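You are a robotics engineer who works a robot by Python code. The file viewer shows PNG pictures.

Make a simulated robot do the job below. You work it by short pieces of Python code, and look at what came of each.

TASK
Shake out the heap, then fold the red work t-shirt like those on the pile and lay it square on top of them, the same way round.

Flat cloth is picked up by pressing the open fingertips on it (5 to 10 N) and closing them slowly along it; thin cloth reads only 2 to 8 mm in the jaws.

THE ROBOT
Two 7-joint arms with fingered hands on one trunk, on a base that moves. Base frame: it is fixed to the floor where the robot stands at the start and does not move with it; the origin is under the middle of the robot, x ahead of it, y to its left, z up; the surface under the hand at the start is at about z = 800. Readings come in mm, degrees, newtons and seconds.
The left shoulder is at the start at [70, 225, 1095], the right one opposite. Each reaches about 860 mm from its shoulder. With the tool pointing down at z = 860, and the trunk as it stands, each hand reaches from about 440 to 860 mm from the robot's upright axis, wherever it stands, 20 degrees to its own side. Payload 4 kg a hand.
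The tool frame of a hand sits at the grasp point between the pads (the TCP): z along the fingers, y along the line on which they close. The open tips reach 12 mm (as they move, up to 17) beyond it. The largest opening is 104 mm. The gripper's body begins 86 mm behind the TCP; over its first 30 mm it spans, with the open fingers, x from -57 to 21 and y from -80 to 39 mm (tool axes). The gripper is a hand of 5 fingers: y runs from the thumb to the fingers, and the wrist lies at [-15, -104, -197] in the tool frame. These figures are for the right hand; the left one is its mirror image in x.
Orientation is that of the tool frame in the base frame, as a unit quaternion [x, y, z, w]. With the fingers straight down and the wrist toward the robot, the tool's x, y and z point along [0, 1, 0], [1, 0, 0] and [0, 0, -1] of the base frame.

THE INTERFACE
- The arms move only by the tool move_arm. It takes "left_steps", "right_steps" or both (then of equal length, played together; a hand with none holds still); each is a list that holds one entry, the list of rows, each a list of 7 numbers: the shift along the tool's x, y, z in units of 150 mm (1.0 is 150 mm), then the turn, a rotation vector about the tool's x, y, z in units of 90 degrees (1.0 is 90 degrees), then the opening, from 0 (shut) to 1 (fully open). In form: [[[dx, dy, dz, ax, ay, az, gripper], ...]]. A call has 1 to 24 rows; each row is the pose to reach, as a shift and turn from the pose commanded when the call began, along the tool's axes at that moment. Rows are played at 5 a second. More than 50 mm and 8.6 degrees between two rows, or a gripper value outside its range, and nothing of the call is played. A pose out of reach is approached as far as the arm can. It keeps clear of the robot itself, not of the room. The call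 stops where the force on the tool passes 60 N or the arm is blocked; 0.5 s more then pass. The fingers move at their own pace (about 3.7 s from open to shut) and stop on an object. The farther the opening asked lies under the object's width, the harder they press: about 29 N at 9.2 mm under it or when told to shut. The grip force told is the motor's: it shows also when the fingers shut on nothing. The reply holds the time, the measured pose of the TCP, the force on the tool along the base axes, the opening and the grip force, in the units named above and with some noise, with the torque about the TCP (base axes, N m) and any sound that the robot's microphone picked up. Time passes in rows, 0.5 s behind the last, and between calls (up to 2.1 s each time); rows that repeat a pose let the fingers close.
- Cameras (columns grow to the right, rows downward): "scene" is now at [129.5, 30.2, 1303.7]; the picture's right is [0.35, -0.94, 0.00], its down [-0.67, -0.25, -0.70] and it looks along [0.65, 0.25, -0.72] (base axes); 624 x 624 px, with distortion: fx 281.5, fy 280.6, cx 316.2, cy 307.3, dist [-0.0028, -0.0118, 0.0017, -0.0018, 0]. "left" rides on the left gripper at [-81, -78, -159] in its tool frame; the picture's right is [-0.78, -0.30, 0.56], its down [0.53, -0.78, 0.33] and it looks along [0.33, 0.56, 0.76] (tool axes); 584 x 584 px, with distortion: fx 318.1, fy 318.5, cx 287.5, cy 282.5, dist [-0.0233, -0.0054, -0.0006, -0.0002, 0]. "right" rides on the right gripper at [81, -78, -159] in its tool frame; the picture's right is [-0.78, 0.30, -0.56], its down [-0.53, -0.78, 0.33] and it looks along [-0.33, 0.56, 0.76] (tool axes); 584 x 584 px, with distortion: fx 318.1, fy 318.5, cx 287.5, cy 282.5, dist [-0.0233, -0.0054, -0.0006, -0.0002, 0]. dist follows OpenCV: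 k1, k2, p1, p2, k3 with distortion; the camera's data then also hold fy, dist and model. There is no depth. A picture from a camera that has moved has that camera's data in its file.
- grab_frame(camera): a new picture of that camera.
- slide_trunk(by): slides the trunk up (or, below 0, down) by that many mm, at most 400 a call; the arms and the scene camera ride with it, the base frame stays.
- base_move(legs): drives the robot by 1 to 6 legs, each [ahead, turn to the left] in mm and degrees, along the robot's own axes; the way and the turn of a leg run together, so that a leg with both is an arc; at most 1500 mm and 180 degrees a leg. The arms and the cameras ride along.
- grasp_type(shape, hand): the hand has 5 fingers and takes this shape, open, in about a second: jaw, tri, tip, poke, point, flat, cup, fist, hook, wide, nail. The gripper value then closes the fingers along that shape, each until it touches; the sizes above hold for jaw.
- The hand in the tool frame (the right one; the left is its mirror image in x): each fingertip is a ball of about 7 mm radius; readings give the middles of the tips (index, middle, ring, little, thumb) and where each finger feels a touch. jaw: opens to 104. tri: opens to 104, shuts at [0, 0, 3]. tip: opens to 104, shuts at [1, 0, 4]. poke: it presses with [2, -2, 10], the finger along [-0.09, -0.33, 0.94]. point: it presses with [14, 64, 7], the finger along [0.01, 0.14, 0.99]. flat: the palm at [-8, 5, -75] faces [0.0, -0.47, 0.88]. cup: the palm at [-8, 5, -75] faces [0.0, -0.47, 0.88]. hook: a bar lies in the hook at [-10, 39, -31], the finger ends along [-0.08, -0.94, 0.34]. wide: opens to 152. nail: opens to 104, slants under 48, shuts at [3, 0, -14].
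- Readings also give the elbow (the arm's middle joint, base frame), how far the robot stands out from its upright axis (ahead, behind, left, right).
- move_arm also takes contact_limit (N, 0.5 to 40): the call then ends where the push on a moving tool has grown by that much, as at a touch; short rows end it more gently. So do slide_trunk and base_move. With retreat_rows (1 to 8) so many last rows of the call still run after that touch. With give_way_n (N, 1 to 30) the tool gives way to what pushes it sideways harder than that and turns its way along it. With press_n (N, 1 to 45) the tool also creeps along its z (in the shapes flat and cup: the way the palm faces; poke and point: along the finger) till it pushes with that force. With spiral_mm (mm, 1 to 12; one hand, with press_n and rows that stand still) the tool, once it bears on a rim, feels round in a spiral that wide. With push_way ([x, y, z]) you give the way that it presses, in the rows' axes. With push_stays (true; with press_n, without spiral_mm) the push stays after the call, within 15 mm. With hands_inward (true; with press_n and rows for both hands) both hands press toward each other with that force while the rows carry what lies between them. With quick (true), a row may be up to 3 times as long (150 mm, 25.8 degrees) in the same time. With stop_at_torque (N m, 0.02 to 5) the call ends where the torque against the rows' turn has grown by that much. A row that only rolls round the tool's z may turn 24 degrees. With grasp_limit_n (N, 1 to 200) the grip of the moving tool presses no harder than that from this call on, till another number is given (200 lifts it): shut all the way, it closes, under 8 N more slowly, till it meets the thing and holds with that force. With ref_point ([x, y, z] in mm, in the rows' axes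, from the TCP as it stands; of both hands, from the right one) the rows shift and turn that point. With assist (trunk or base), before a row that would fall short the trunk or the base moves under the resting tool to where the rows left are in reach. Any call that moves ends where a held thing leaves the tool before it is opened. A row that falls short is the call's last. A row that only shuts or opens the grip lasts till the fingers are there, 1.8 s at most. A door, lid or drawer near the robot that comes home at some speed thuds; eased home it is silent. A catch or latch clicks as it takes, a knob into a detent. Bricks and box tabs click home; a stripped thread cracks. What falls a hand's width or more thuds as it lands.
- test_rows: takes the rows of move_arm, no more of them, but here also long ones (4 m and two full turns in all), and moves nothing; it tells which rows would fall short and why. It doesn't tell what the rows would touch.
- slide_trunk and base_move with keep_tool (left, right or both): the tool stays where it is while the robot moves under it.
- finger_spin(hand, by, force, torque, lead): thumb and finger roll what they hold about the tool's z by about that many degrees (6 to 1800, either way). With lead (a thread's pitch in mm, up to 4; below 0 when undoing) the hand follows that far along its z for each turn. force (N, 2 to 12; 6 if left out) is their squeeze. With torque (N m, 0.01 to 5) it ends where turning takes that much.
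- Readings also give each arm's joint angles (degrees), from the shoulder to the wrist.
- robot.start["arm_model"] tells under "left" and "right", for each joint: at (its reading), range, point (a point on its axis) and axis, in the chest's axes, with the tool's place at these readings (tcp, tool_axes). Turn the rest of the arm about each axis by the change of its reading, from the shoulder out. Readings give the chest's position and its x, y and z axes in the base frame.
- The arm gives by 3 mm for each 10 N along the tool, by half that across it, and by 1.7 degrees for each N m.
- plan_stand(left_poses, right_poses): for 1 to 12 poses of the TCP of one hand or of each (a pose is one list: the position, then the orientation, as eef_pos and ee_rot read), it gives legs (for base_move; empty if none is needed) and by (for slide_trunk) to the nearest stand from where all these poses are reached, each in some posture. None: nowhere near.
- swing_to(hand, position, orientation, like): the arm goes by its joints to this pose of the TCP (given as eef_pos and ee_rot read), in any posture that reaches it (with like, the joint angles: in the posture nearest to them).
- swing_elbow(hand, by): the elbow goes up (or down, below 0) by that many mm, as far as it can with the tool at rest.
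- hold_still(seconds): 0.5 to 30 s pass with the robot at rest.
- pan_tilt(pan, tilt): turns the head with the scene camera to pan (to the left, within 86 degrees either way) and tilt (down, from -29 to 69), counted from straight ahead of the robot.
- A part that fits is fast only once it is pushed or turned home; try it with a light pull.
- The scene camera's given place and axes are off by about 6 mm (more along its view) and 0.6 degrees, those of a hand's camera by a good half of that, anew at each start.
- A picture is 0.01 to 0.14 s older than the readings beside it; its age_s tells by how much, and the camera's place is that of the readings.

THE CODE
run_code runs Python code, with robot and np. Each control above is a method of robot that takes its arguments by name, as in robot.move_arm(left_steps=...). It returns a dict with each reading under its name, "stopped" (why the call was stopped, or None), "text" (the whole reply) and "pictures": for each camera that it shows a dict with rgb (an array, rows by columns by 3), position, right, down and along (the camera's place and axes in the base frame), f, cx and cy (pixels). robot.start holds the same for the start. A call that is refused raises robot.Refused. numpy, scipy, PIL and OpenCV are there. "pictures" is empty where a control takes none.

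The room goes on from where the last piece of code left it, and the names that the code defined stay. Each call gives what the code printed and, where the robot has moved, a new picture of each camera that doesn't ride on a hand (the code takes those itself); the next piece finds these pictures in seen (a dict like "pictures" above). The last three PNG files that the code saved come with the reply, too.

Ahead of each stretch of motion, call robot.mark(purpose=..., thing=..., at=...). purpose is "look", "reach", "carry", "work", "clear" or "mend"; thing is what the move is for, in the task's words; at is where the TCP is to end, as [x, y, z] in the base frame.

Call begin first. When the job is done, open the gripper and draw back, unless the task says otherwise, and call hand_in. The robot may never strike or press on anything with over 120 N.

Request:
begin()

```text
The code runs in /workdir/runs/start0.
t: 0.0
left_eef_pos: [494.4, 385.0, 1109.2]
left_ee_rot: [0.707, 0.707, 0.0, 0.0]
left_force: [0.0, 0.0, 0.0]
left_ft_torque: [0.0, 0.0, 0.0]
left_opening: 103.8
left_grasp_force: 0.0
left_shape: jaw
left_fingertips: [[-6.1, 57.5, 3.1], [10.7, 59.1, 4.2], [28.0, 60.1, 0.4], [42.6, 57.8, -18.7], [0.6, -59.3, 1.9]]
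left_joint angles: [89.0, 70.9, -48.0, 105.0, 80.1, -98.3, 29.1]
left_elbow: [192.0, 532.0, 1106.0]
right_eef_pos: [587.4, -17.0, 1087.9]
right_ee_rot: [0.707, 0.707, -0.001, -0.001]
right_force: [0.0, 0.0, 0.0]
right_ft_torque: [0.0, 0.0, 0.0]
right_opening: 103.8
right_grasp_force: 0.0
right_shape: jaw
right_fingertips: [[6.0, 58.5, 3.6], [-10.7, 58.5, 4.4], [-27.0, 59.1, 0.1], [-43.6, 57.2, -18.8], [-0.4, -59.0, 1.9]]
right_joint angles: [101.7, 16.7, -71.8, 86.5, -114.9, 98.1, -115.8]
right_elbow: [384.0, -301.0, 1167.0]
trunk travel left (down, up): [-590.0, 350.0]
robot x, y, heading: [2.9, 2.8, -0.0]
stands out: [660.0, 270.0, 610.0, 370.0]
chest position: [0.2, 0.2, 1095.1]
chest axes: [[1.0, 0.0, -0.0002], [0.0, 1.0, -0.0002], [0.0002, 0.0002, 1.0]]
head pan, tilt: [20.7, 45.8]
at 0 s; pictures: scene
```

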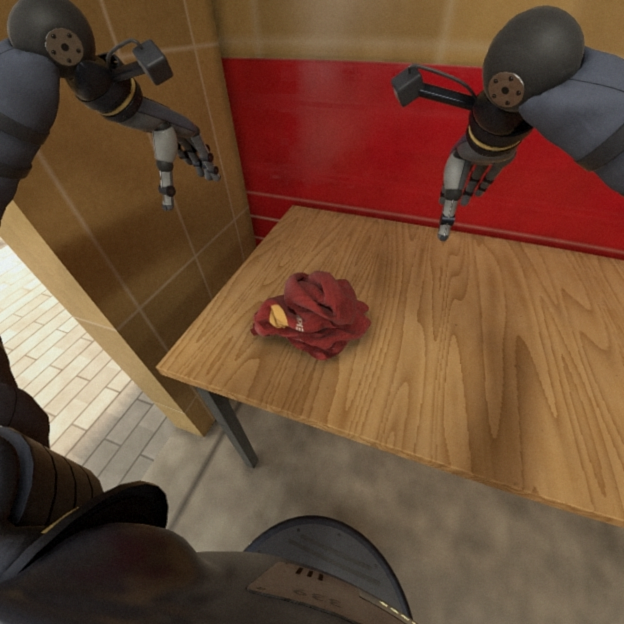

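```python
from PIL import Image
import json
def save(p,name,scale=1):
    im=Image.fromarray(p['rgb'])
    if scale!=1: im=im.resize((int(im.width*scale),int(im.height*scale)),Image.LANCZOS)
    im.save(name)
print(robot.start.keys())
print({k:v for k,v in robot.start['pictures']['scene'].items() if k!='rgb'})
print(robot.start['arm_model'])
for c in ['left','right']:
    r=robot.grab_frame(camera=c)
    print(r.keys())
    p=r['pictures'][c]
    print({k:v for k,v in p.items() if k!='rgb'})
    save(p,c+'.png',1.5)
save(robot.start['pictures']['scene'],'scene.png',2)
```

```text
dict_keys(['stopped', 'text', 't', 'left_eef_pos', 'left_ee_rot', 'left_force', 'left_ft_torque', 'left_opening', 'left_grasp_force', 'left_shape', 'left_fingertips', 'left_joint angles', 'left_elbow', 'right_eef_pos', 'right_ee_rot', 'right_force', 'right_ft_torque', 'right_opening', 'right_grasp_force', 'right_shape', 'right_fingertips', 'right_joint angles', 'right_elbow', 'trunk travel left (down, up)', 'robot x, y, heading', 'stands out', 'chest position', 'chest axes', 'head pan, tilt', 'pictures', 'arm_model'])
{'position': array([ 129.5,   30.2, 1303.7]), 'right': array([ 3.540e-01, -9.352e-01,  1.000e-04]), 'down': array([-0.6711, -0.2541, -0.6964]), 'along': array([ 0.6513,  0.2465, -0.7176]), 'f': 281.5, 'cx': 316.2, 'cy': 307.3, 'fy': 280.6, 'dist': array([-0.0028, -0.0118,  0.0017, -0.0018,  0.    ]), 'model': 'radial', 'age_s': 0.053}
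{'left': {'at': [89.0, 70.86, -48.02, 105.05, 80.12, -98.28, 29.09], 'range': [[-66.0, 170.0], [-23.0, 147.0], [-147.0, 147.0], [2.0, 144.0], [-164.0, 164.0], [-115.0, 115.0], [-172.0, 172.0]], 'point': [[69.8, 154.8, 0.1], [69.8, 224.8, 0.1], [102.3, 318.4, -0.4], [192.3, 531.7, 11.4], [262.2, 501.0, 77.8], [389.6, 399.7, 211.7], [422.7, 399.7, 167.8]], 'axis': [[0.0, -1.0, -0.0002], [0.0172, -0.0002, 0.9999], [-0.3278, -0.9447, 0.0055], [0.619, -0.2191, -0.7542], [-0.6042, 0.4807, -0.6355], [-0.3882, -0.8741, -0.2921], [-0.6016, 0.0003, 0.7988]], 'slides': [False, False, False, False, False, False, False], 'tcp': [494.0, 384.6, 14.5], 'tool_axes': [[-0.0002, 1.0, -0.0005], [1.0, 0.0002, -0.0003], [-0.0003, -0.0005, -1.0]]}, 'right': {'at': [101.72, 16.68, -71.81, 86.45, -114.94, 98.08, -115.84], 'range': [[-66.0, 170.0], [-23.0, 147.0], [-147.0, 147.0], [2.0, 144.0], [-164.0, 164.0], [-115.0, 115.0], [-172.0, 172.0]], 'point': [[69.8, -155.2, 0.1], [69.8, -225.2, 0.0], [162.7, -253.6, 19.3], [383.4, -301.7, 71.5], [427.8, -220.2, 111.9], [482.8, -32.5, 190.4], [515.9, -32.5, 146.5]], 'axis': [[0.0, -1.0, -0.0002], [0.2033, 0.0002, -0.9791], [0.9379, -0.287, 0.1947], [-0.2808, -0.2992, 0.9119], [0.2611, 0.8905, 0.3725], [-0.7191, 0.4369, -0.5404], [0.6009, 0.0003, -0.7993]], 'slides': [False, False, False, False, False, False, False], 'tcp': [587.0, -17.4, -6.9], 'tool_axes': [[0.0008, 1.0, 0.001], [1.0, -0.0008, -0.0011], [-0.0011, 0.001, -1.0]]}}
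dict_keys(['stopped', 'text', 'taken', 'pictures'])
{'position': array([ 416.2,  303.9, 1266.8]), 'right': array([-0.2964, -0.7765, -0.556 ]), 'down': array([-0.7775,  0.5343, -0.3316]), 'along': array([ 0.5546,  0.334 , -0.7621]), 'f': 318.1, 'cx': 287.5, 'cy': 282.5, 'fy': 318.5, 'dist': array([-0.0233, -0.0054, -0.0006, -0.0002,  0.    ]), 'model': 'radial', 'age_s': 0.02}
dict_keys(['stopped', 'text', 'taken', 'pictures'])
{'position': array([ 509.6,   65.4, 1246.6]), 'right': array([ 0.2969, -0.7767,  0.5554]), 'down': array([-0.7779, -0.5341, -0.331 ]), 'along': array([ 0.5538, -0.3338, -0.7628]), 'f': 318.1, 'cx': 287.5, 'cy': 282.5, 'fy': 318.5, 'dist': array([-0.0233, -0.0054, -0.0006, -0.0002,  0.    ]), 'model': 'radial', 'age_s': 0.032}
at 0 s; pictures: left.png, right.png, scene.png
```

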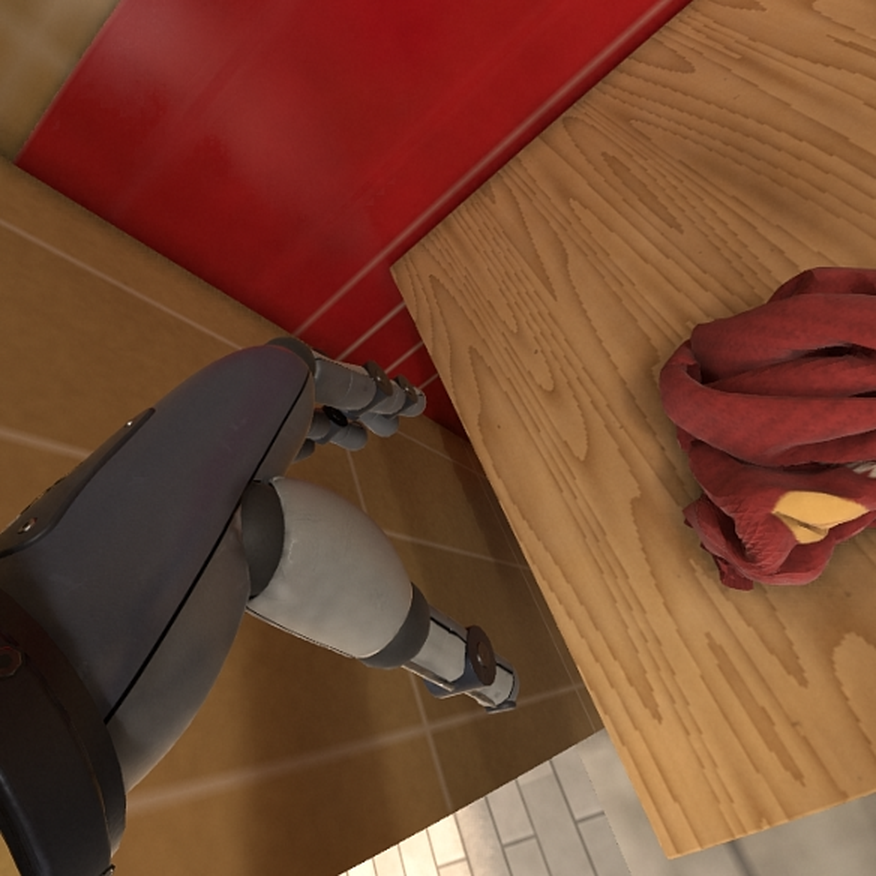

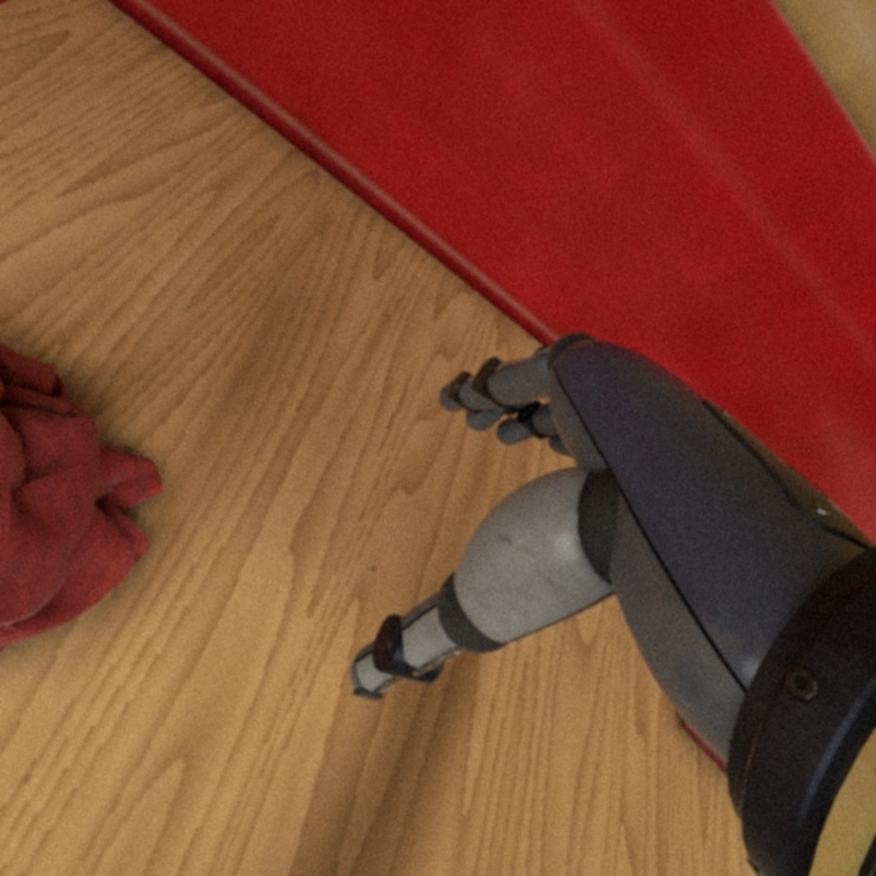

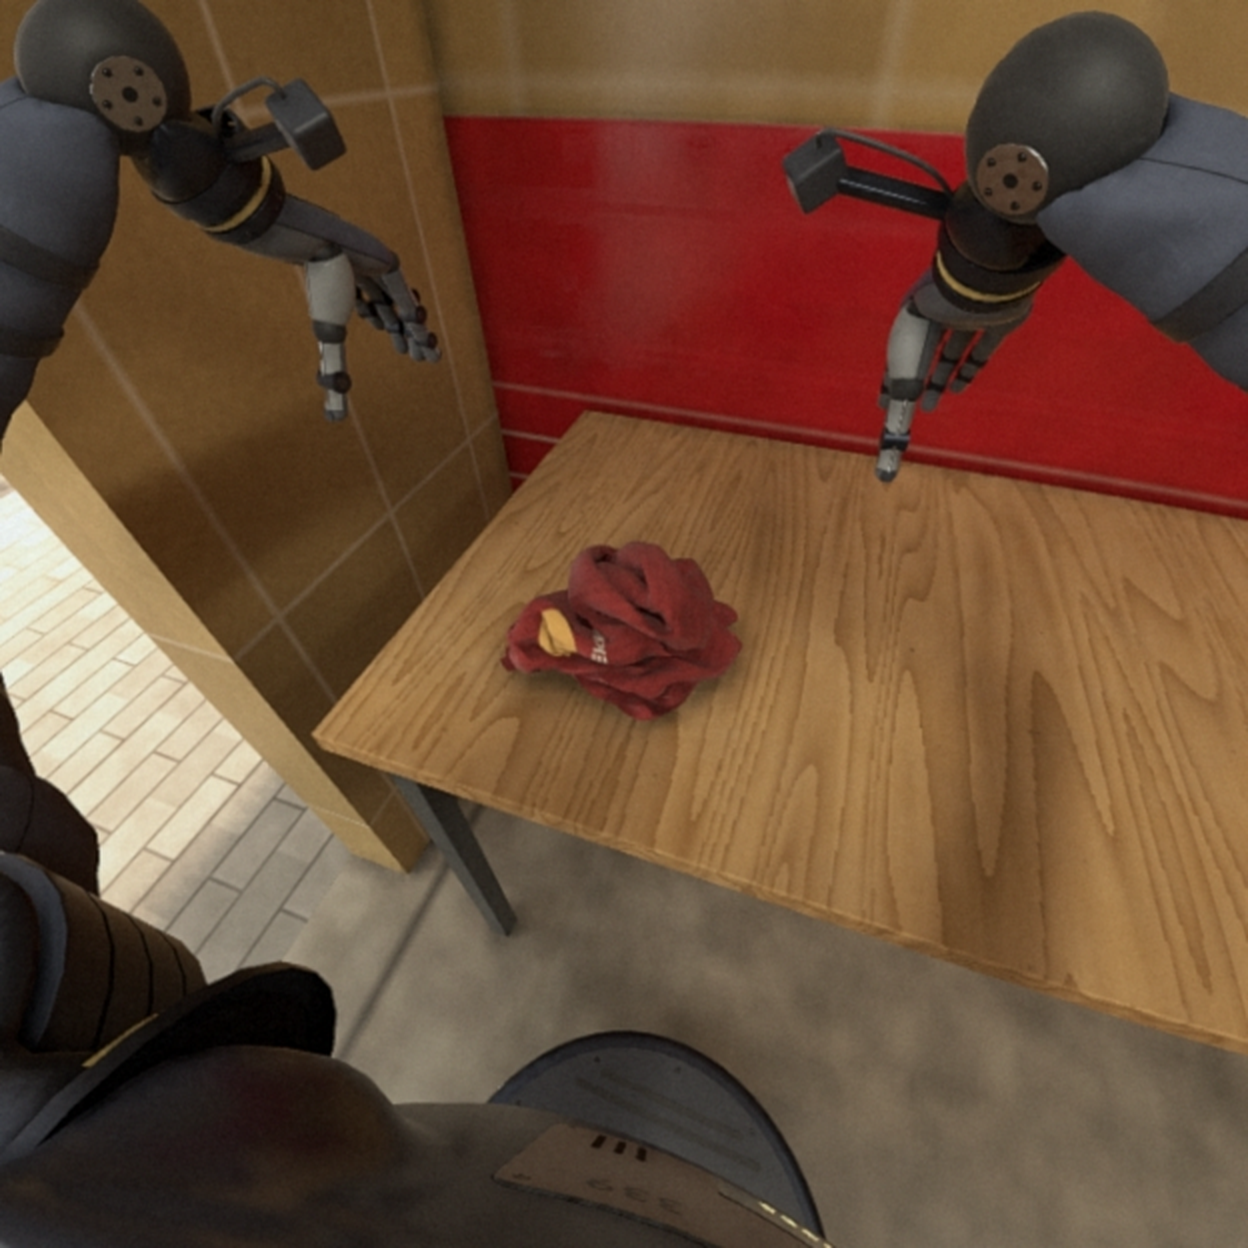

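```python
import cv2
from scipy.spatial.transform import Rotation as Rot
def K_of(p): return np.array([[p['f'],0,p['cx']],[0,p.get('fy',p['f']),p['cy']],[0,0,1.]])
def Rc(p):
    R=np.array([p['right'],p['down'],p['along']],float).T
    u,s,vt=np.linalg.svd(R); return u@vt
def ray(p,u,v):
    x=cv2.undistortPoints(np.array([[[u,v]]],float),K_of(p),np.array(p['dist'],float))[0,0]
    d=Rc(p)@np.array([x[0],x[1],1.]); return d/np.linalg.norm(d)
def onz(p,u,v,z=800):
    d=ray(p,u,v); o=np.array(p['position'],float); return o+d*(z-o[2])/d[2]
def proj(p,P):
    P=np.atleast_2d(np.array(P,float))
    X=(P-np.array(p['position']))@Rc(p)
    uv,_=cv2.projectPoints(X.reshape(-1,1,3),np.zeros(3),np.zeros(3),K_of(p),np.array(p['dist'],float))
    return uv.reshape(-1,2)
def tri(obs):
    A=np.zeros((3,3));b=np.zeros(3)
    for p,u,v in obs:
        d=ray(p,u,v);M=np.eye(3)-np.outer(d,d);A+=M;b+=M@np.array(p['position'])
    X=np.linalg.solve(A,b)
    return X,[np.round(proj(p,X)[0]-[u,v],1) for p,u,v in obs]
def top(p,name,xr=(300,1100),yr=(-900,600),z=800,s=1.0,grid=100):
    # bird's-eye: up = +x, left = +y
    H=int((xr[1]-xr[0])*s);W=int((yr[1]-yr[0])*s)
    xs=xr[1]-np.arange(H)/s; ys=yr[1]-np.arange(W)/s
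    X,Y=np.meshgrid(xs,ys,indexing='ij')
    P=np.stack([X,Y,np.full_like(X,z)],-1).reshape(-1,3)
    C=(P-np.array(p['position']))@Rc(p)
    x=C[:,0]/C[:,2];y=C[:,1]/C[:,2];r2=x*x+y*y
    k1,k2,p1,p2,k3=p['dist']
    f=1+k1*r2+k2*r2*r2+k3*r2**3
    xd=x*f+2*p1*x*y+p2*(r2+2*x*x);yd=y*f+p1*(r2+2*y*y)+2*p2*x*y
    u=xd*p['f']+p['cx'];v=yd*p.get('fy',p['f'])+p['cy']
    bad=(C[:,2]<=0)|(r2>3.2);u[bad]=-10;v[bad]=-10
    im=cv2.remap(np.ascontiguousarray(p['rgb']),u.reshape(H,W).astype(np.float32),v.reshape(H,W).astype(np.float32),cv2.INTER_CUBIC)
    raw=im.copy()
    if grid:
        ov=im.copy()
        for gx in range(int(np.ceil(xr[0]/grid))*grid,int(xr[1])+1,grid):
            r=int((xr[1]-gx)*s);cv2.line(ov,(0,r),(W,r),(0,255,255),1)
        for gy in range(int(np.ceil(yr[0]/grid))*grid,int(yr[1])+1,grid):
            c=int((yr[1]-gy)*s);cv2.line(ov,(c,0),(c,H),(0,255,255),1)
        im=cv2.addWeighted(ov,0.3,im,0.7,0)
        for gx in range(int(np.ceil(xr[0]/grid))*grid,int(xr[1])+1,grid):
            r=int((xr[1]-gx)*s);cv2.putText(im,str(gx),(2,r-2),0,0.45,(255,255,255),1)
        for gy in range(int(np.ceil(yr[0]/grid))*grid,int(yr[1])+1,grid):
            c=int((yr[1]-gy)*s);cv2.putText(im,str(gy),(c+2,12),0,0.45,(255,255,255),1)
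    if name: Image.fromarray(im).save(name)
    return raw
def grab(c,n=1):
    ps=[robot.grab_frame(camera=c)['pictures'][c] for i in range(n)]
    p=dict(ps[-1]); p['rgb']=np.mean([q['rgb'].astype(float) for q in ps],0).round().astype(np.uint8); return p
def crop(p,name,box,scale=4,gamma=1.0):
    a=p['rgb']
    if gamma!=1: a=(255*(a/255.)**gamma).astype(np.uint8)
    im=Image.fromarray(a).crop(box); im=im.resize((int(im.width*scale),int(im.height*scale)),Image.BICUBIC); im.save(name)
S0=grab('scene',6);L0=grab('left',4);R0=grab('right',4)
robot.mark(purpose='look',thing='the pile',at=[587,-17,1088])
r=robot.pan_tilt(pan=-35,tilt=42)
print(r['text'])
S1=grab('scene',6)
save(S1,'scene.png',2)
top(S1,'top.png',yr=(-1200,400),s=0.9)
```

```text
t: 1.6
left_eef_pos: [494.4, 385.0, 1109.2]
left_ee_rot: [0.707, 0.707, 0.0, 0.0]
left_force: [-0.1, 0.1, 0.1]
left_ft_torque: [-0.01, 0.0, -0.01]
left_opening: 103.8
left_grasp_force: 0.1
left_shape: jaw
left_fingertips: [[-6.1, 57.5, 3.1], [10.7, 59.1, 4.2], [28.0, 60.1, 0.4], [42.6, 57.8, -18.7], [0.6, -59.3, 1.9]]
left_joint angles: [89.0, 70.9, -48.0, 105.0, 80.1, -98.3, 29.1]
left_elbow: [192.0, 532.0, 1106.0]
right_eef_pos: [587.4, -17.0, 1087.9]
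right_ee_rot: [0.707, 0.707, -0.001, -0.001]
right_force: [0.0, 0.0, 0.1]
right_ft_torque: [-0.01, 0.0, -0.01]
right_opening: 103.8
right_grasp_force: 0.0
right_shape: jaw
right_fingertips: [[6.0, 58.5, 3.6], [-10.7, 58.5, 4.4], [-27.0, 59.1, 0.1], [-43.6, 57.2, -18.8], [-0.4, -59.0, 1.9]]
right_joint angles: [101.7, 16.7, -71.8, 86.5, -114.9, 98.1, -115.8]
right_elbow: [384.0, -301.0, 1167.0]
trunk travel left (down, up): [-590.0, 350.0]
robot x, y, heading: [2.9, 2.8, -0.0]
stands out: [660.0, 270.0, 610.0, 370.0]
chest position: [0.2, 0.2, 1095.1]
chest axes: [[1.0, 0.0, -0.0002], [0.0, 1.0, -0.0002], [0.0002, 0.0002, 1.0]]
head pan, tilt: [-34.9, 42.1]
at 2 s; pictures: scene, scene.png, top.png
```

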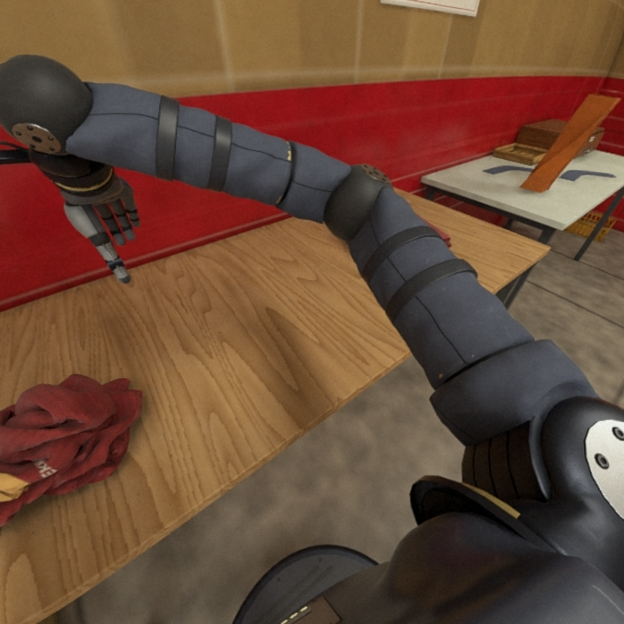

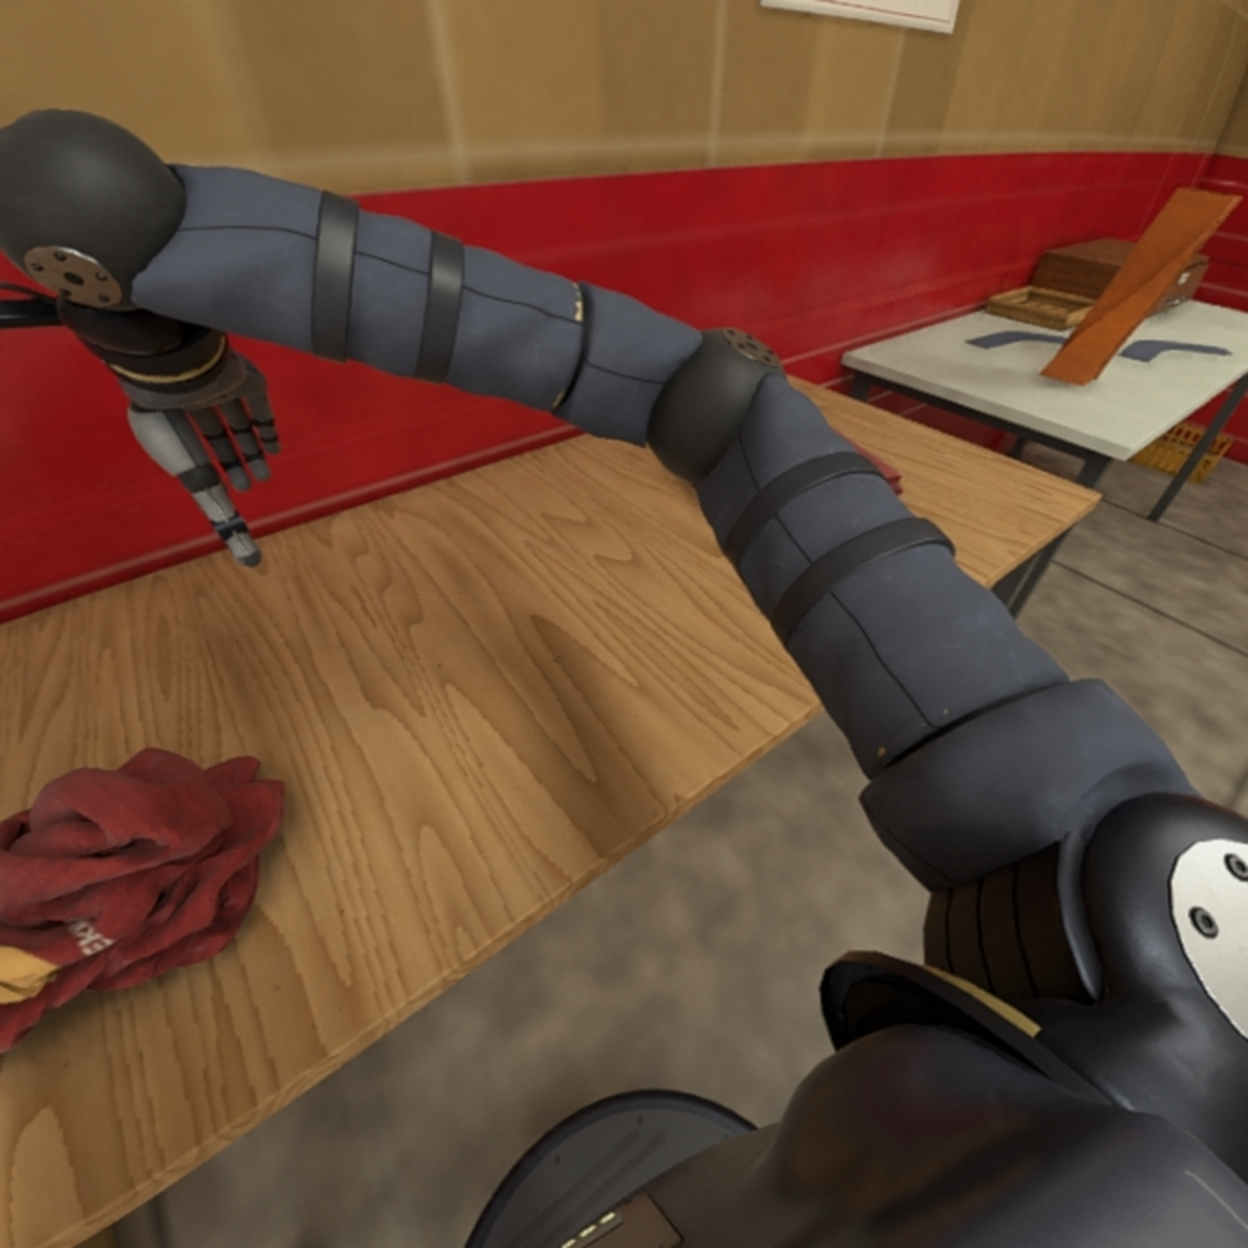

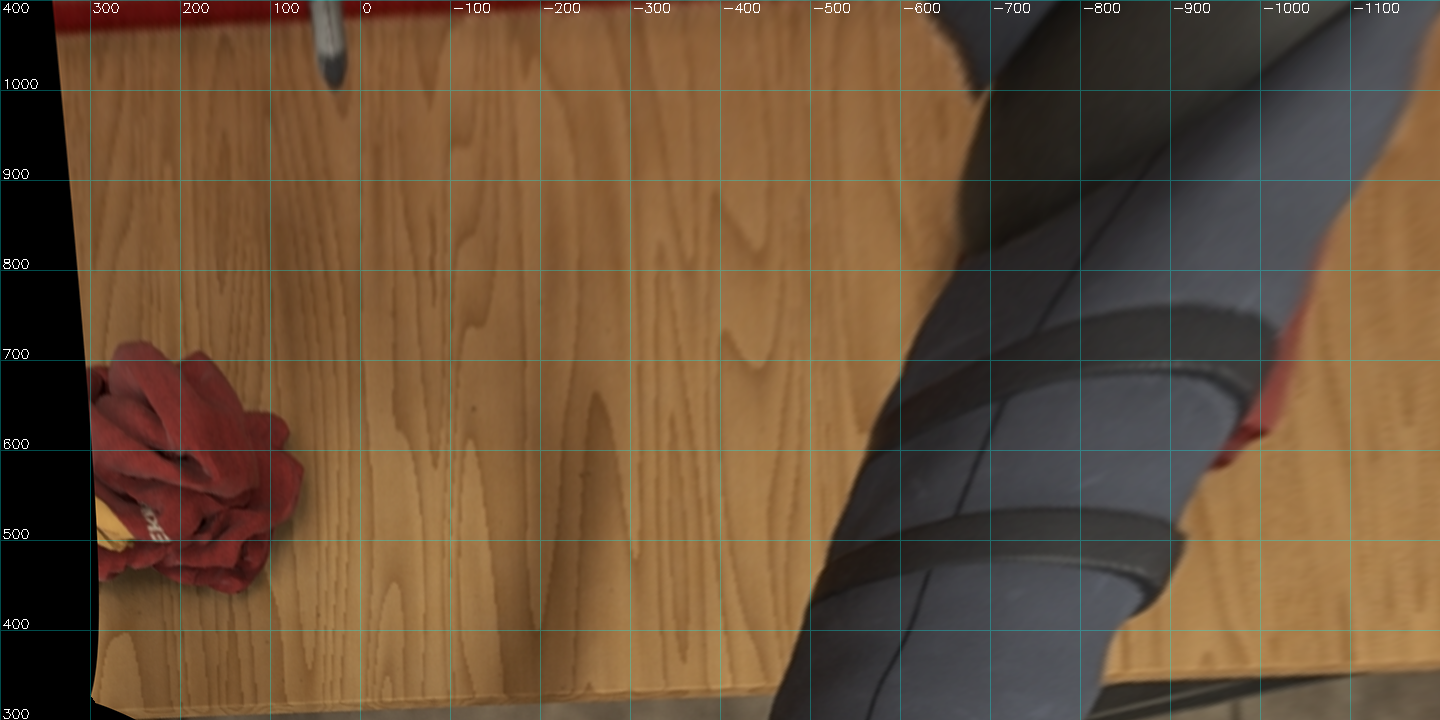

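```python
crop(S0,'a.png',(230,250,390,380),7,0.7)
top(S0,'top.png',xr=(200,1200),yr=(-400,800),s=1)
crop(L0,'b.png',(420,150,584,420),4,0.7)
for uv in [(157,368),(293,206),(622,526),(622,260)]: print(onz(S0,*uv))
for uv in [(550,247),(396,188)]: print(onz(S1,*uv))
print(tri([(S0,293,206),(L0,392/1.5,266/1.5)]))
print(tri([(S0,157,368),(L0,668/1.5,857/1.5)]))
```

```text
[307.4767912  448.02127475 800.        ]
[1065.1767287   479.52779572  800.        ]
[ 328.28443582 -376.12315863  800.        ]
[1115.84393762 -609.54860263  800.        ]
[  370.2017203  -1254.83132361   800.        ]
[ 1104.85627488 -1237.82115799   800.        ]
(array([1045.85887835,  470.36295914,  810.2714519 ]), [array([-0.,  0.]), array([-0. , -0.1])])
(array([305.66325694, 450.91097731, 800.64154637]), [array([-1.9,  0.1]), array([ 1.2, -3.1])])
at 2 s; pictures: a.png, top.png, b.png
```

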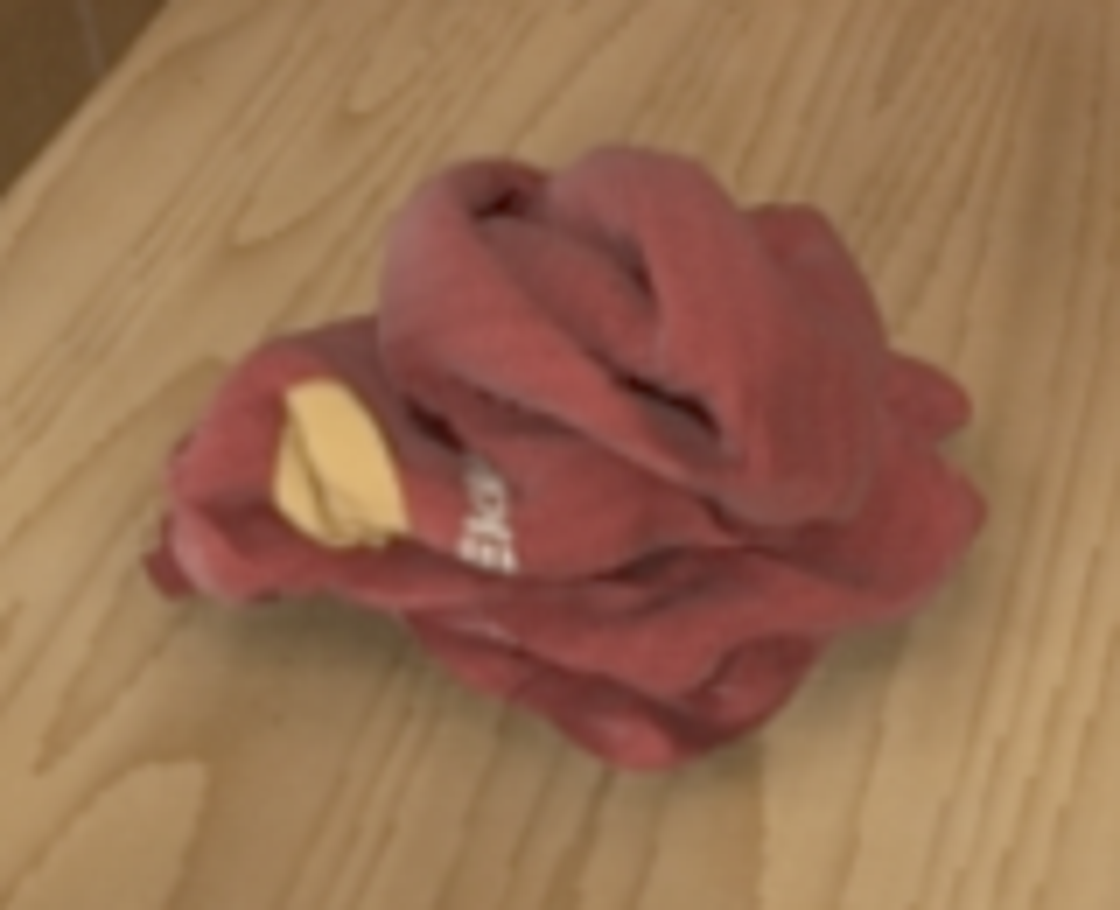

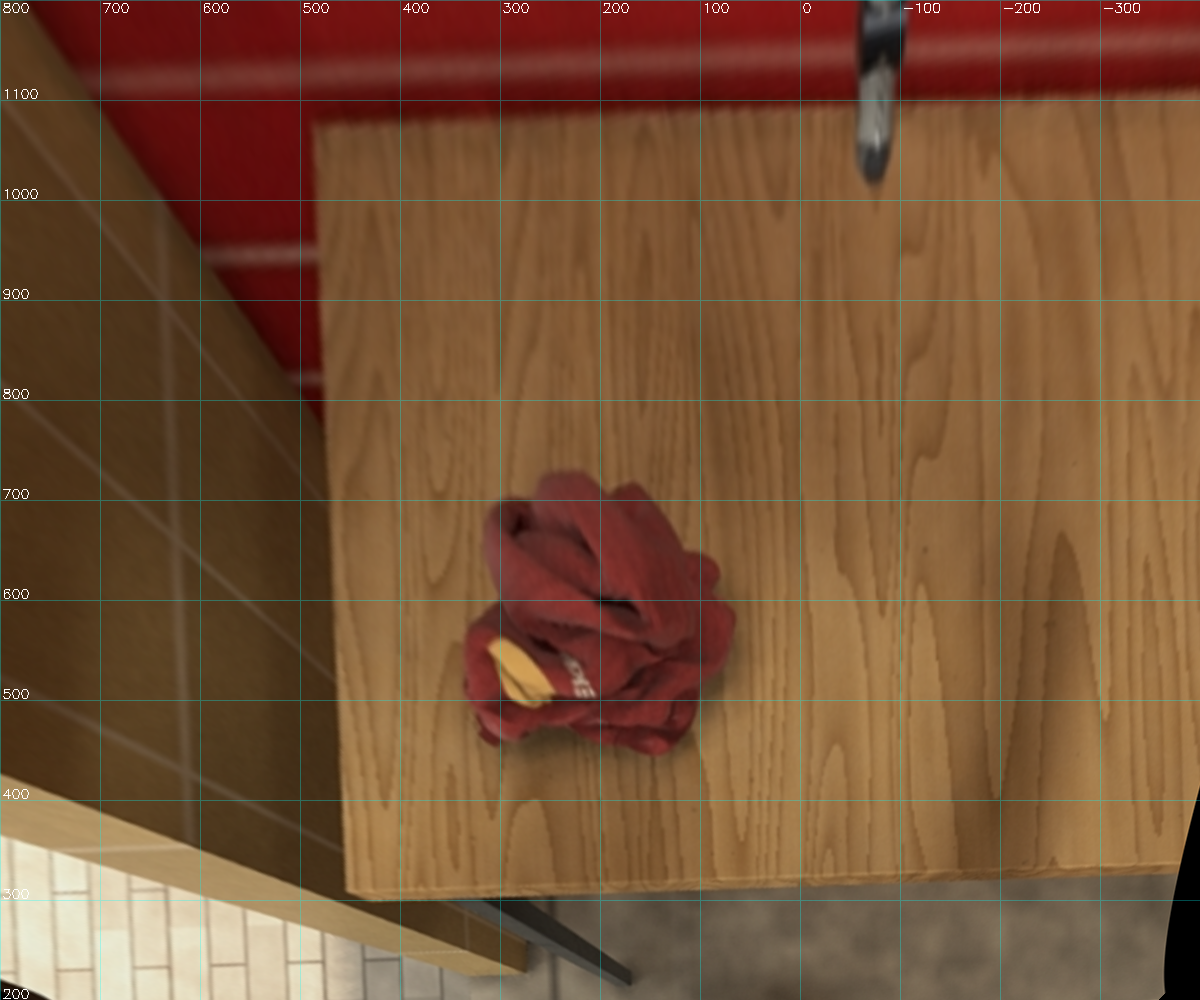

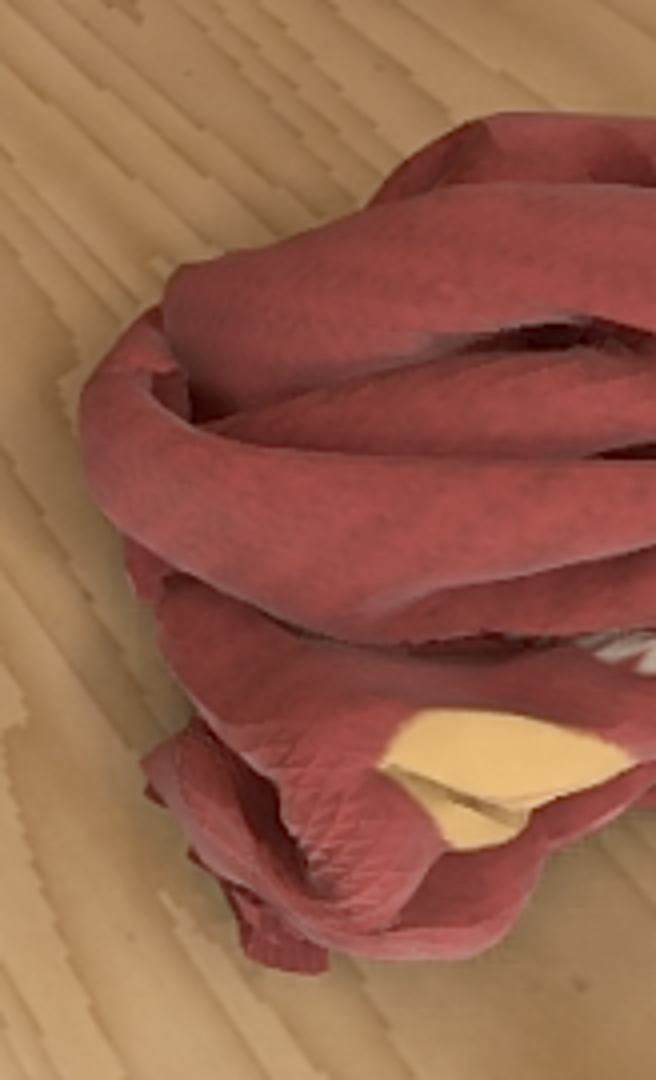

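```python
print('wall foot',onz(S0,203,436,0),onz(S0,181,428,0),onz(S0,214,422,0))
print('logo',tri([(S0,230+290/7,250+393/7),(L0,420+383/4,150+765/4)]))
print('logo',tri([(S0,230+408/7,250+528/7),(L0,420+635/4,150+760/4)]))
print('text',tri([(S0,230+490/7,250+555/7),(S1,100/2,947/2)]))
print('cuff',tri([(S0,230+165/7,250+595/7),(L0,420+290/4,150+972/4)]))
ST={'r':r}
def upd(r):
    ST['r']=r; return r
def pose(h):
    r=ST['r']; return np.array(r[h+'_eef_pos'],float),Rot.from_quat(r[h+'_ee_rot'])
DOWN=Rot.from_matrix(np.array([[0,1,0],[1,0,0],[0,0,-1.]]).T)
def ori(yaw=0,pitch=0,roll=0):
    # yaw about base z; pitch>0: fingers lean away from wrist (forward); roll about the forward axis
    return Rot.from_euler('z',yaw,degrees=True)*Rot.from_euler('y',-pitch,degrees=True)*Rot.from_euler('x',roll,degrees=True)*DOWN
def brief(r):
    print('t',r['t'],'stopped:',r['stopped'])
    for h in ['left','right']:
        R=Rot.from_quat(r[h+'_ee_rot']).as_matrix()
        print(h,r[h+'_eef_pos'],'z',R[:,2].round(2),'y',R[:,1].round(2),'F',r[h+'_force'],'open',r[h+'_opening'],'gf',r[h+'_grasp_force'],'elbow',r[h+'_elbow'],'q',r[h+'_joint angles'])
    print('base',r['robot x, y, heading'],'chest',r['chest position'],'out',r['stands out'])
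    known=('t:','left_eef','left_ee_','left_force','left_ft','left_open','left_grasp_f','left_shape','left_fingertips','left_joint','left_elbow','right_eef','right_ee_','right_force','right_ft','right_open','right_grasp_f','right_shape','right_fingertips','right_joint','right_elbow','trunk travel','robot x','stands out','chest ','head pan')
    for l in r['text'].split('\n'):
        if not l.startswith(known): print('  >',l)
G={'left':1.0,'right':1.0}
def torows(h,path):
    p0,R0_=pose(h)
    return [list(map(float,np.r_[R0_.inv().apply(np.array(p)-p0)/150,(R0_.inv()*R).as_rotvec(degrees=True)/90,np.clip(g,0,1)])) for p,R,g in path]
from scipy.interpolate import PchipInterpolator
from scipy.spatial.transform import Slerp
def dense(h,wps,start=None):
    p0,R0_=pose(h) if start is None else start[:2]
    P=[p0];Rs=[R0_];Gs=[G[h] if start is None else start[2]]
    for w in wps:
        P.append(np.array(w[0],float) if w[0] is not None else P[-1]);Rs.append(w[1] if len(w)>1 and w[1] is not None else Rs[-1]);Gs.append(w[2] if len(w)>2 and w[2] is not None else Gs[-1])
    return np.array(P),Rs,np.array(Gs)
def plan(wl=None,wr=None,step=40,ang=7,n=None,smooth=True):
    D={h:dense(h,w) for h,w in (('left',wl),('right',wr)) if w}
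    m=max(len(d[0]) for d in D.values())
    assert all(len(d[0])==m for d in D.values())
    seg=[max(0.3,max(max(np.linalg.norm(d[0][i+1]-d[0][i])/step,np.degrees((d[1][i].inv()*d[1][i+1]).magnitude())/ang) for d in D.values())) for i in range(m-1)]
    T=np.r_[0,np.cumsum(seg)]
    N=n or max(1,int(np.ceil(T[-1])))
    while True:
        ts=np.linspace(0,T[-1],N+1); ts[-1]=T[-1]
        out={};ok=True
        for h,(P,Rs,Gs) in D.items():
            pp=PchipInterpolator(T,P)(ts) if smooth and m>2 else np.stack([np.interp(ts,T,P[:,k]) for k in range(3)],1)
            rr=Slerp(T,Rot.concatenate(Rs))(ts);gg=np.interp(ts,T,Gs)
            if np.linalg.norm(np.diff(pp,axis=0),axis=1).max()>48.5 or np.degrees((rr[:-1].inv()*rr[1:]).magnitude()).max()>8.3: ok=False
            out[h]=[(pp[i],rr[i],gg[i]) for i in range(1,N+1)]
        if ok: return out
        N+=1
def play(paths,quiet=False,**kw):
    N=len(next(iter(paths.values())))
    nch=int(np.ceil(N/24));sz=int(np.ceil(N/nch))
    for i in range(0,N,sz):
        a={h+'_steps':[torows(h,p[i:i+sz])] for h,p in paths.items()}
        r=upd(robot.move_arm(**a,**kw))
        for h,p in paths.items(): G[h]=p[i:i+sz][-1][2]
        if r['stopped']: break
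    if not quiet: brief(r)
    return r
def go(wl=None,wr=None,step=40,ang=7,n=None,smooth=True,**kw):
    return play(plan(wl,wr,step,ang,n,smooth),**kw)
def test(wl=None,wr=None,**k):
    paths=plan(wl,wr,**k)
    N=len(next(iter(paths.values())))
    idx=np.unique(np.linspace(0,N-1,min(N,24)).round().astype(int))
    a={h+'_steps':[torows(h,[p[i] for i in idx])] for h,p in paths.items()}
    t=robot.test_rows(**a); print(N,'rows;',t['text']); return t
test([([500,320,980],ori(0))],[([540,20,940],ori(0))])
```

```text
wall foot [ 3.83525538e+02  6.65962890e+02 -2.27373675e-13] [377.43039529 781.39087845   0.        ] [453.98412019 656.96408274   0.        ]
logo (array([476.7816201 , 262.10873446, 886.99447891]), [array([-0.7,  0.3]), array([ 0.4, -1.5])])
logo (array([455.75585968, 215.16830752, 868.22086629]), [array([-0.5,  0.2]), array([ 0.3, -1.1])])
text (array([464.17272315, 193.29975178, 852.77177508]), [array([-0.3,  1.2]), array([-0.7, -1.5])])
cuff (array([450.81387883, 306.79455193, 801.35056956]), [array([-1.4,  0.5]), array([ 0.8, -2.7])])
4 rows; every row is in reach
left fingertips at the last pose, as now bent (base frame): [[558.0, 314.0, 977.0], [559.0, 331.0, 976.0], [560.0, 348.0, 980.0], [557.0, 363.0, 999.0], [441.0, 320.0, 978.0]]
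right fingertips at the last pose, as now bent (base frame): [[598.0, 26.0, 937.0], [599.0, 9.0, 936.0], [599.0, -8.0, 940.0], [597.0, -23.0, 959.0], [481.0, 20.0, 938.0]]
at 2 s; pictures: scene
```

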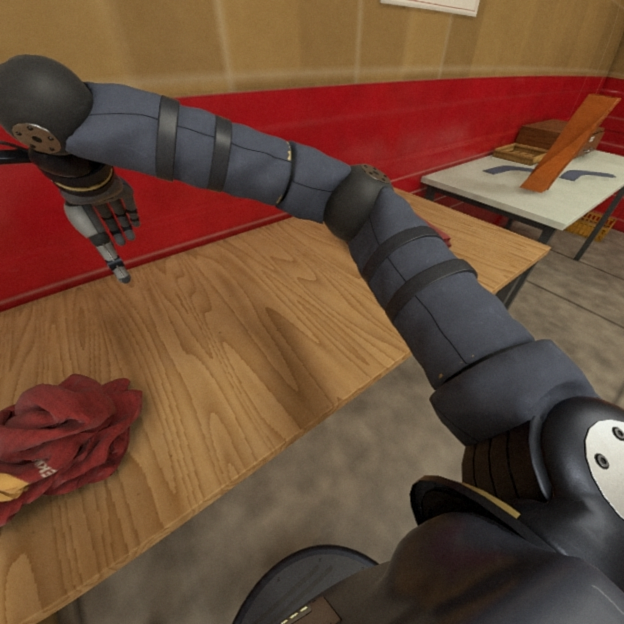

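```python
robot.mark(purpose='reach',thing='the heap',at=[490,310,975])
r=go([([490,310,975],ori(0))],[([530,10,920],ori(0))],step=30)
S2=grab('scene',8);L2=grab('left',4);R2=grab('right',4)
crop(S2,'a.png',(320,170,480,290),7,0.8)
save(L2,'b.png',1.6)
top(S2,'top.png',xr=(450,1000),yr=(-1150,-550),z=830,s=1.6,grid=50)
```

```text
t 3.3 stopped: None
left [490.1, 309.4, 974.8] z [ 0.  0. -1.] y [1. 0. 0.] F [0.2, 0.7, 0.3] open 103.8 gf 0.1 elbow [180.0, 536.0, 1075.0] q [73.7, 73.1, -55.9, 123.3, 68.8, -82.9, 47.1]
right [530.2, 10.3, 919.5] z [-0.  0. -1.] y [ 1. -0. -0.] F [0.5, -1.1, 1.8] open 103.8 gf 0.0 elbow [389.0, -311.0, 1079.0] q [86.6, 18.5, -82.4, 105.6, -128.4, 93.9, -96.8]
base [2.9, 2.8, -0.0] chest [0.2, 0.2, 1095.2] out [610.0, 270.0, 610.0, 370.0]
  > left joints allow a turn about the tool's z of: [200.0, -140.0]
  > right joints allow a turn about the tool's z of: [300.0, -60.0]
at 3 s; pictures: scene, a.png, b.png, top.png
```

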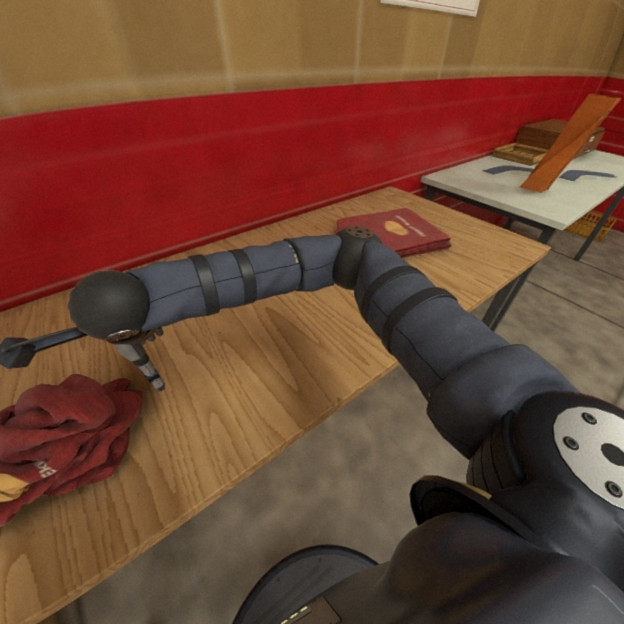

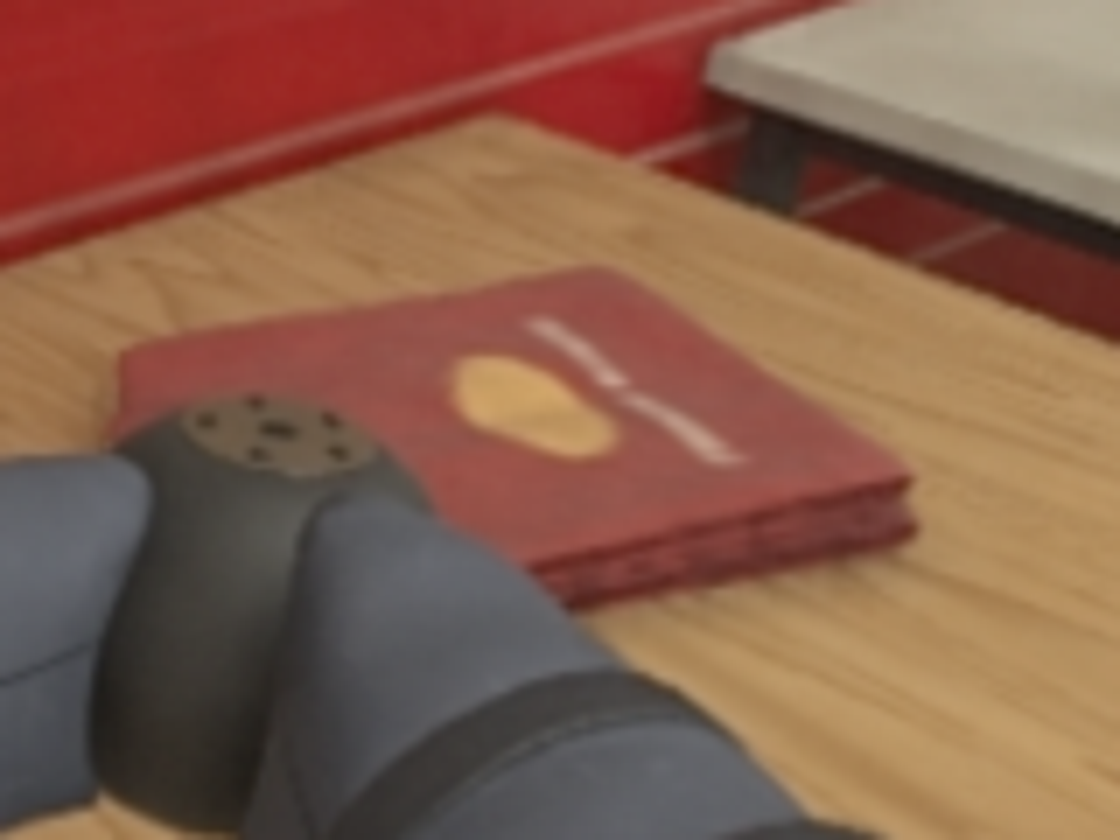

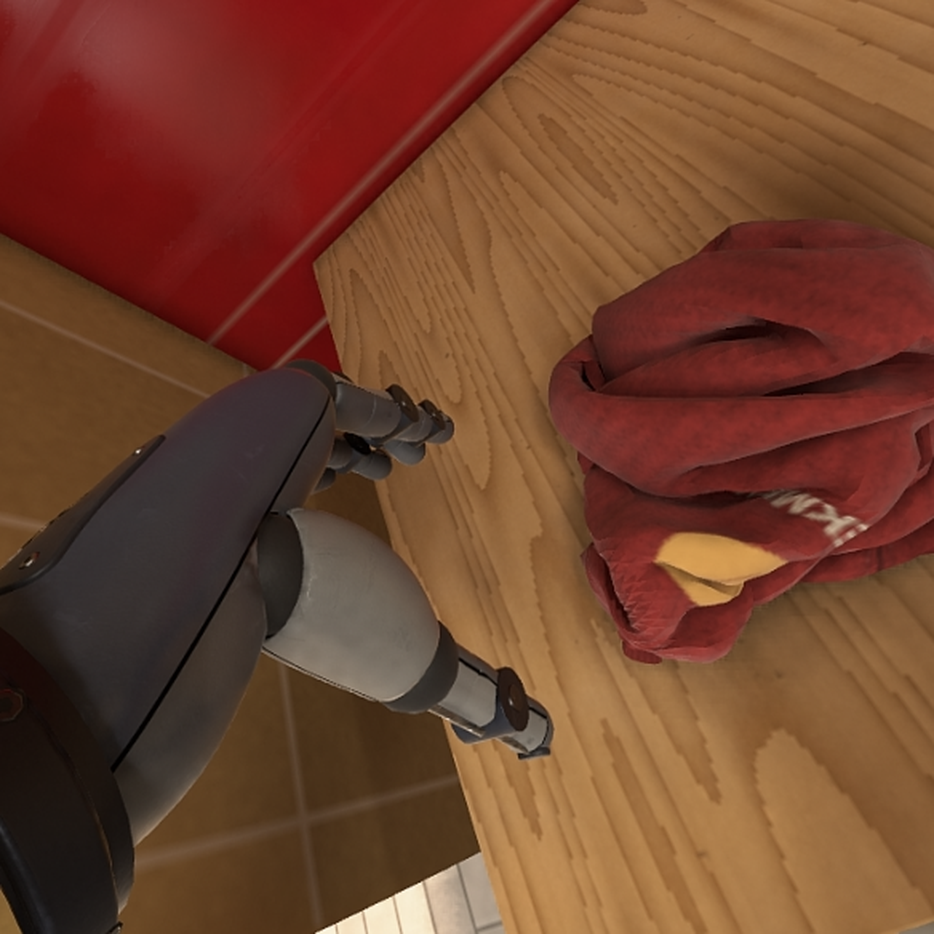

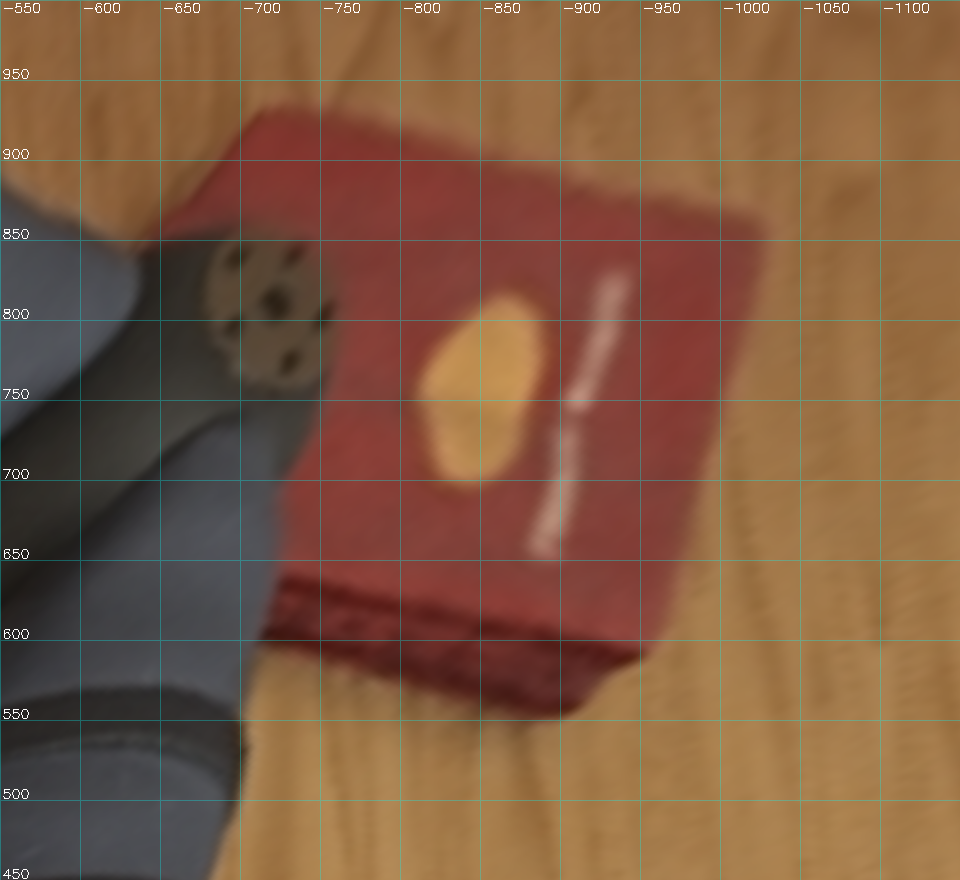

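```python
L2=grab('left',10)
crop(L2,'a.png',(340,270,584,430),5,0.65)
save(R2,'b.png',1.5)
for a,b in [((655,562),(383,765)),((783,560),(635,760)),((640,660),(270,965)),((630,645),(330,945)),((718,660),(480,952))]:
    print(tri([(L2,a[0]/1.6,a[1]/1.6),(L0,420+b[0]/4,150+b[1]/4)]))
```

```text
(array([475.41830854, 263.36721989, 887.83613787]), [array([-0. , -0.2]), array([0. , 0.1])])
(array([454.43444542, 217.42466732, 874.97472385]), [array([0. , 0.2]), array([-0. , -0.1])])
(array([452.14048597, 313.12864214, 795.84837537]), [array([-0.3, -0.8]), array([0.3, 0.6])])
(array([448.08062165, 296.18961513, 870.21906437]), [array([0.8, 3.4]), array([-0.9, -2.5])])
(array([432.19015152, 266.84659416, 839.70829905]), [array([-0.1, -0.3]), array([0.1, 0.2])])
at 3 s; pictures: a.png, b.png
```

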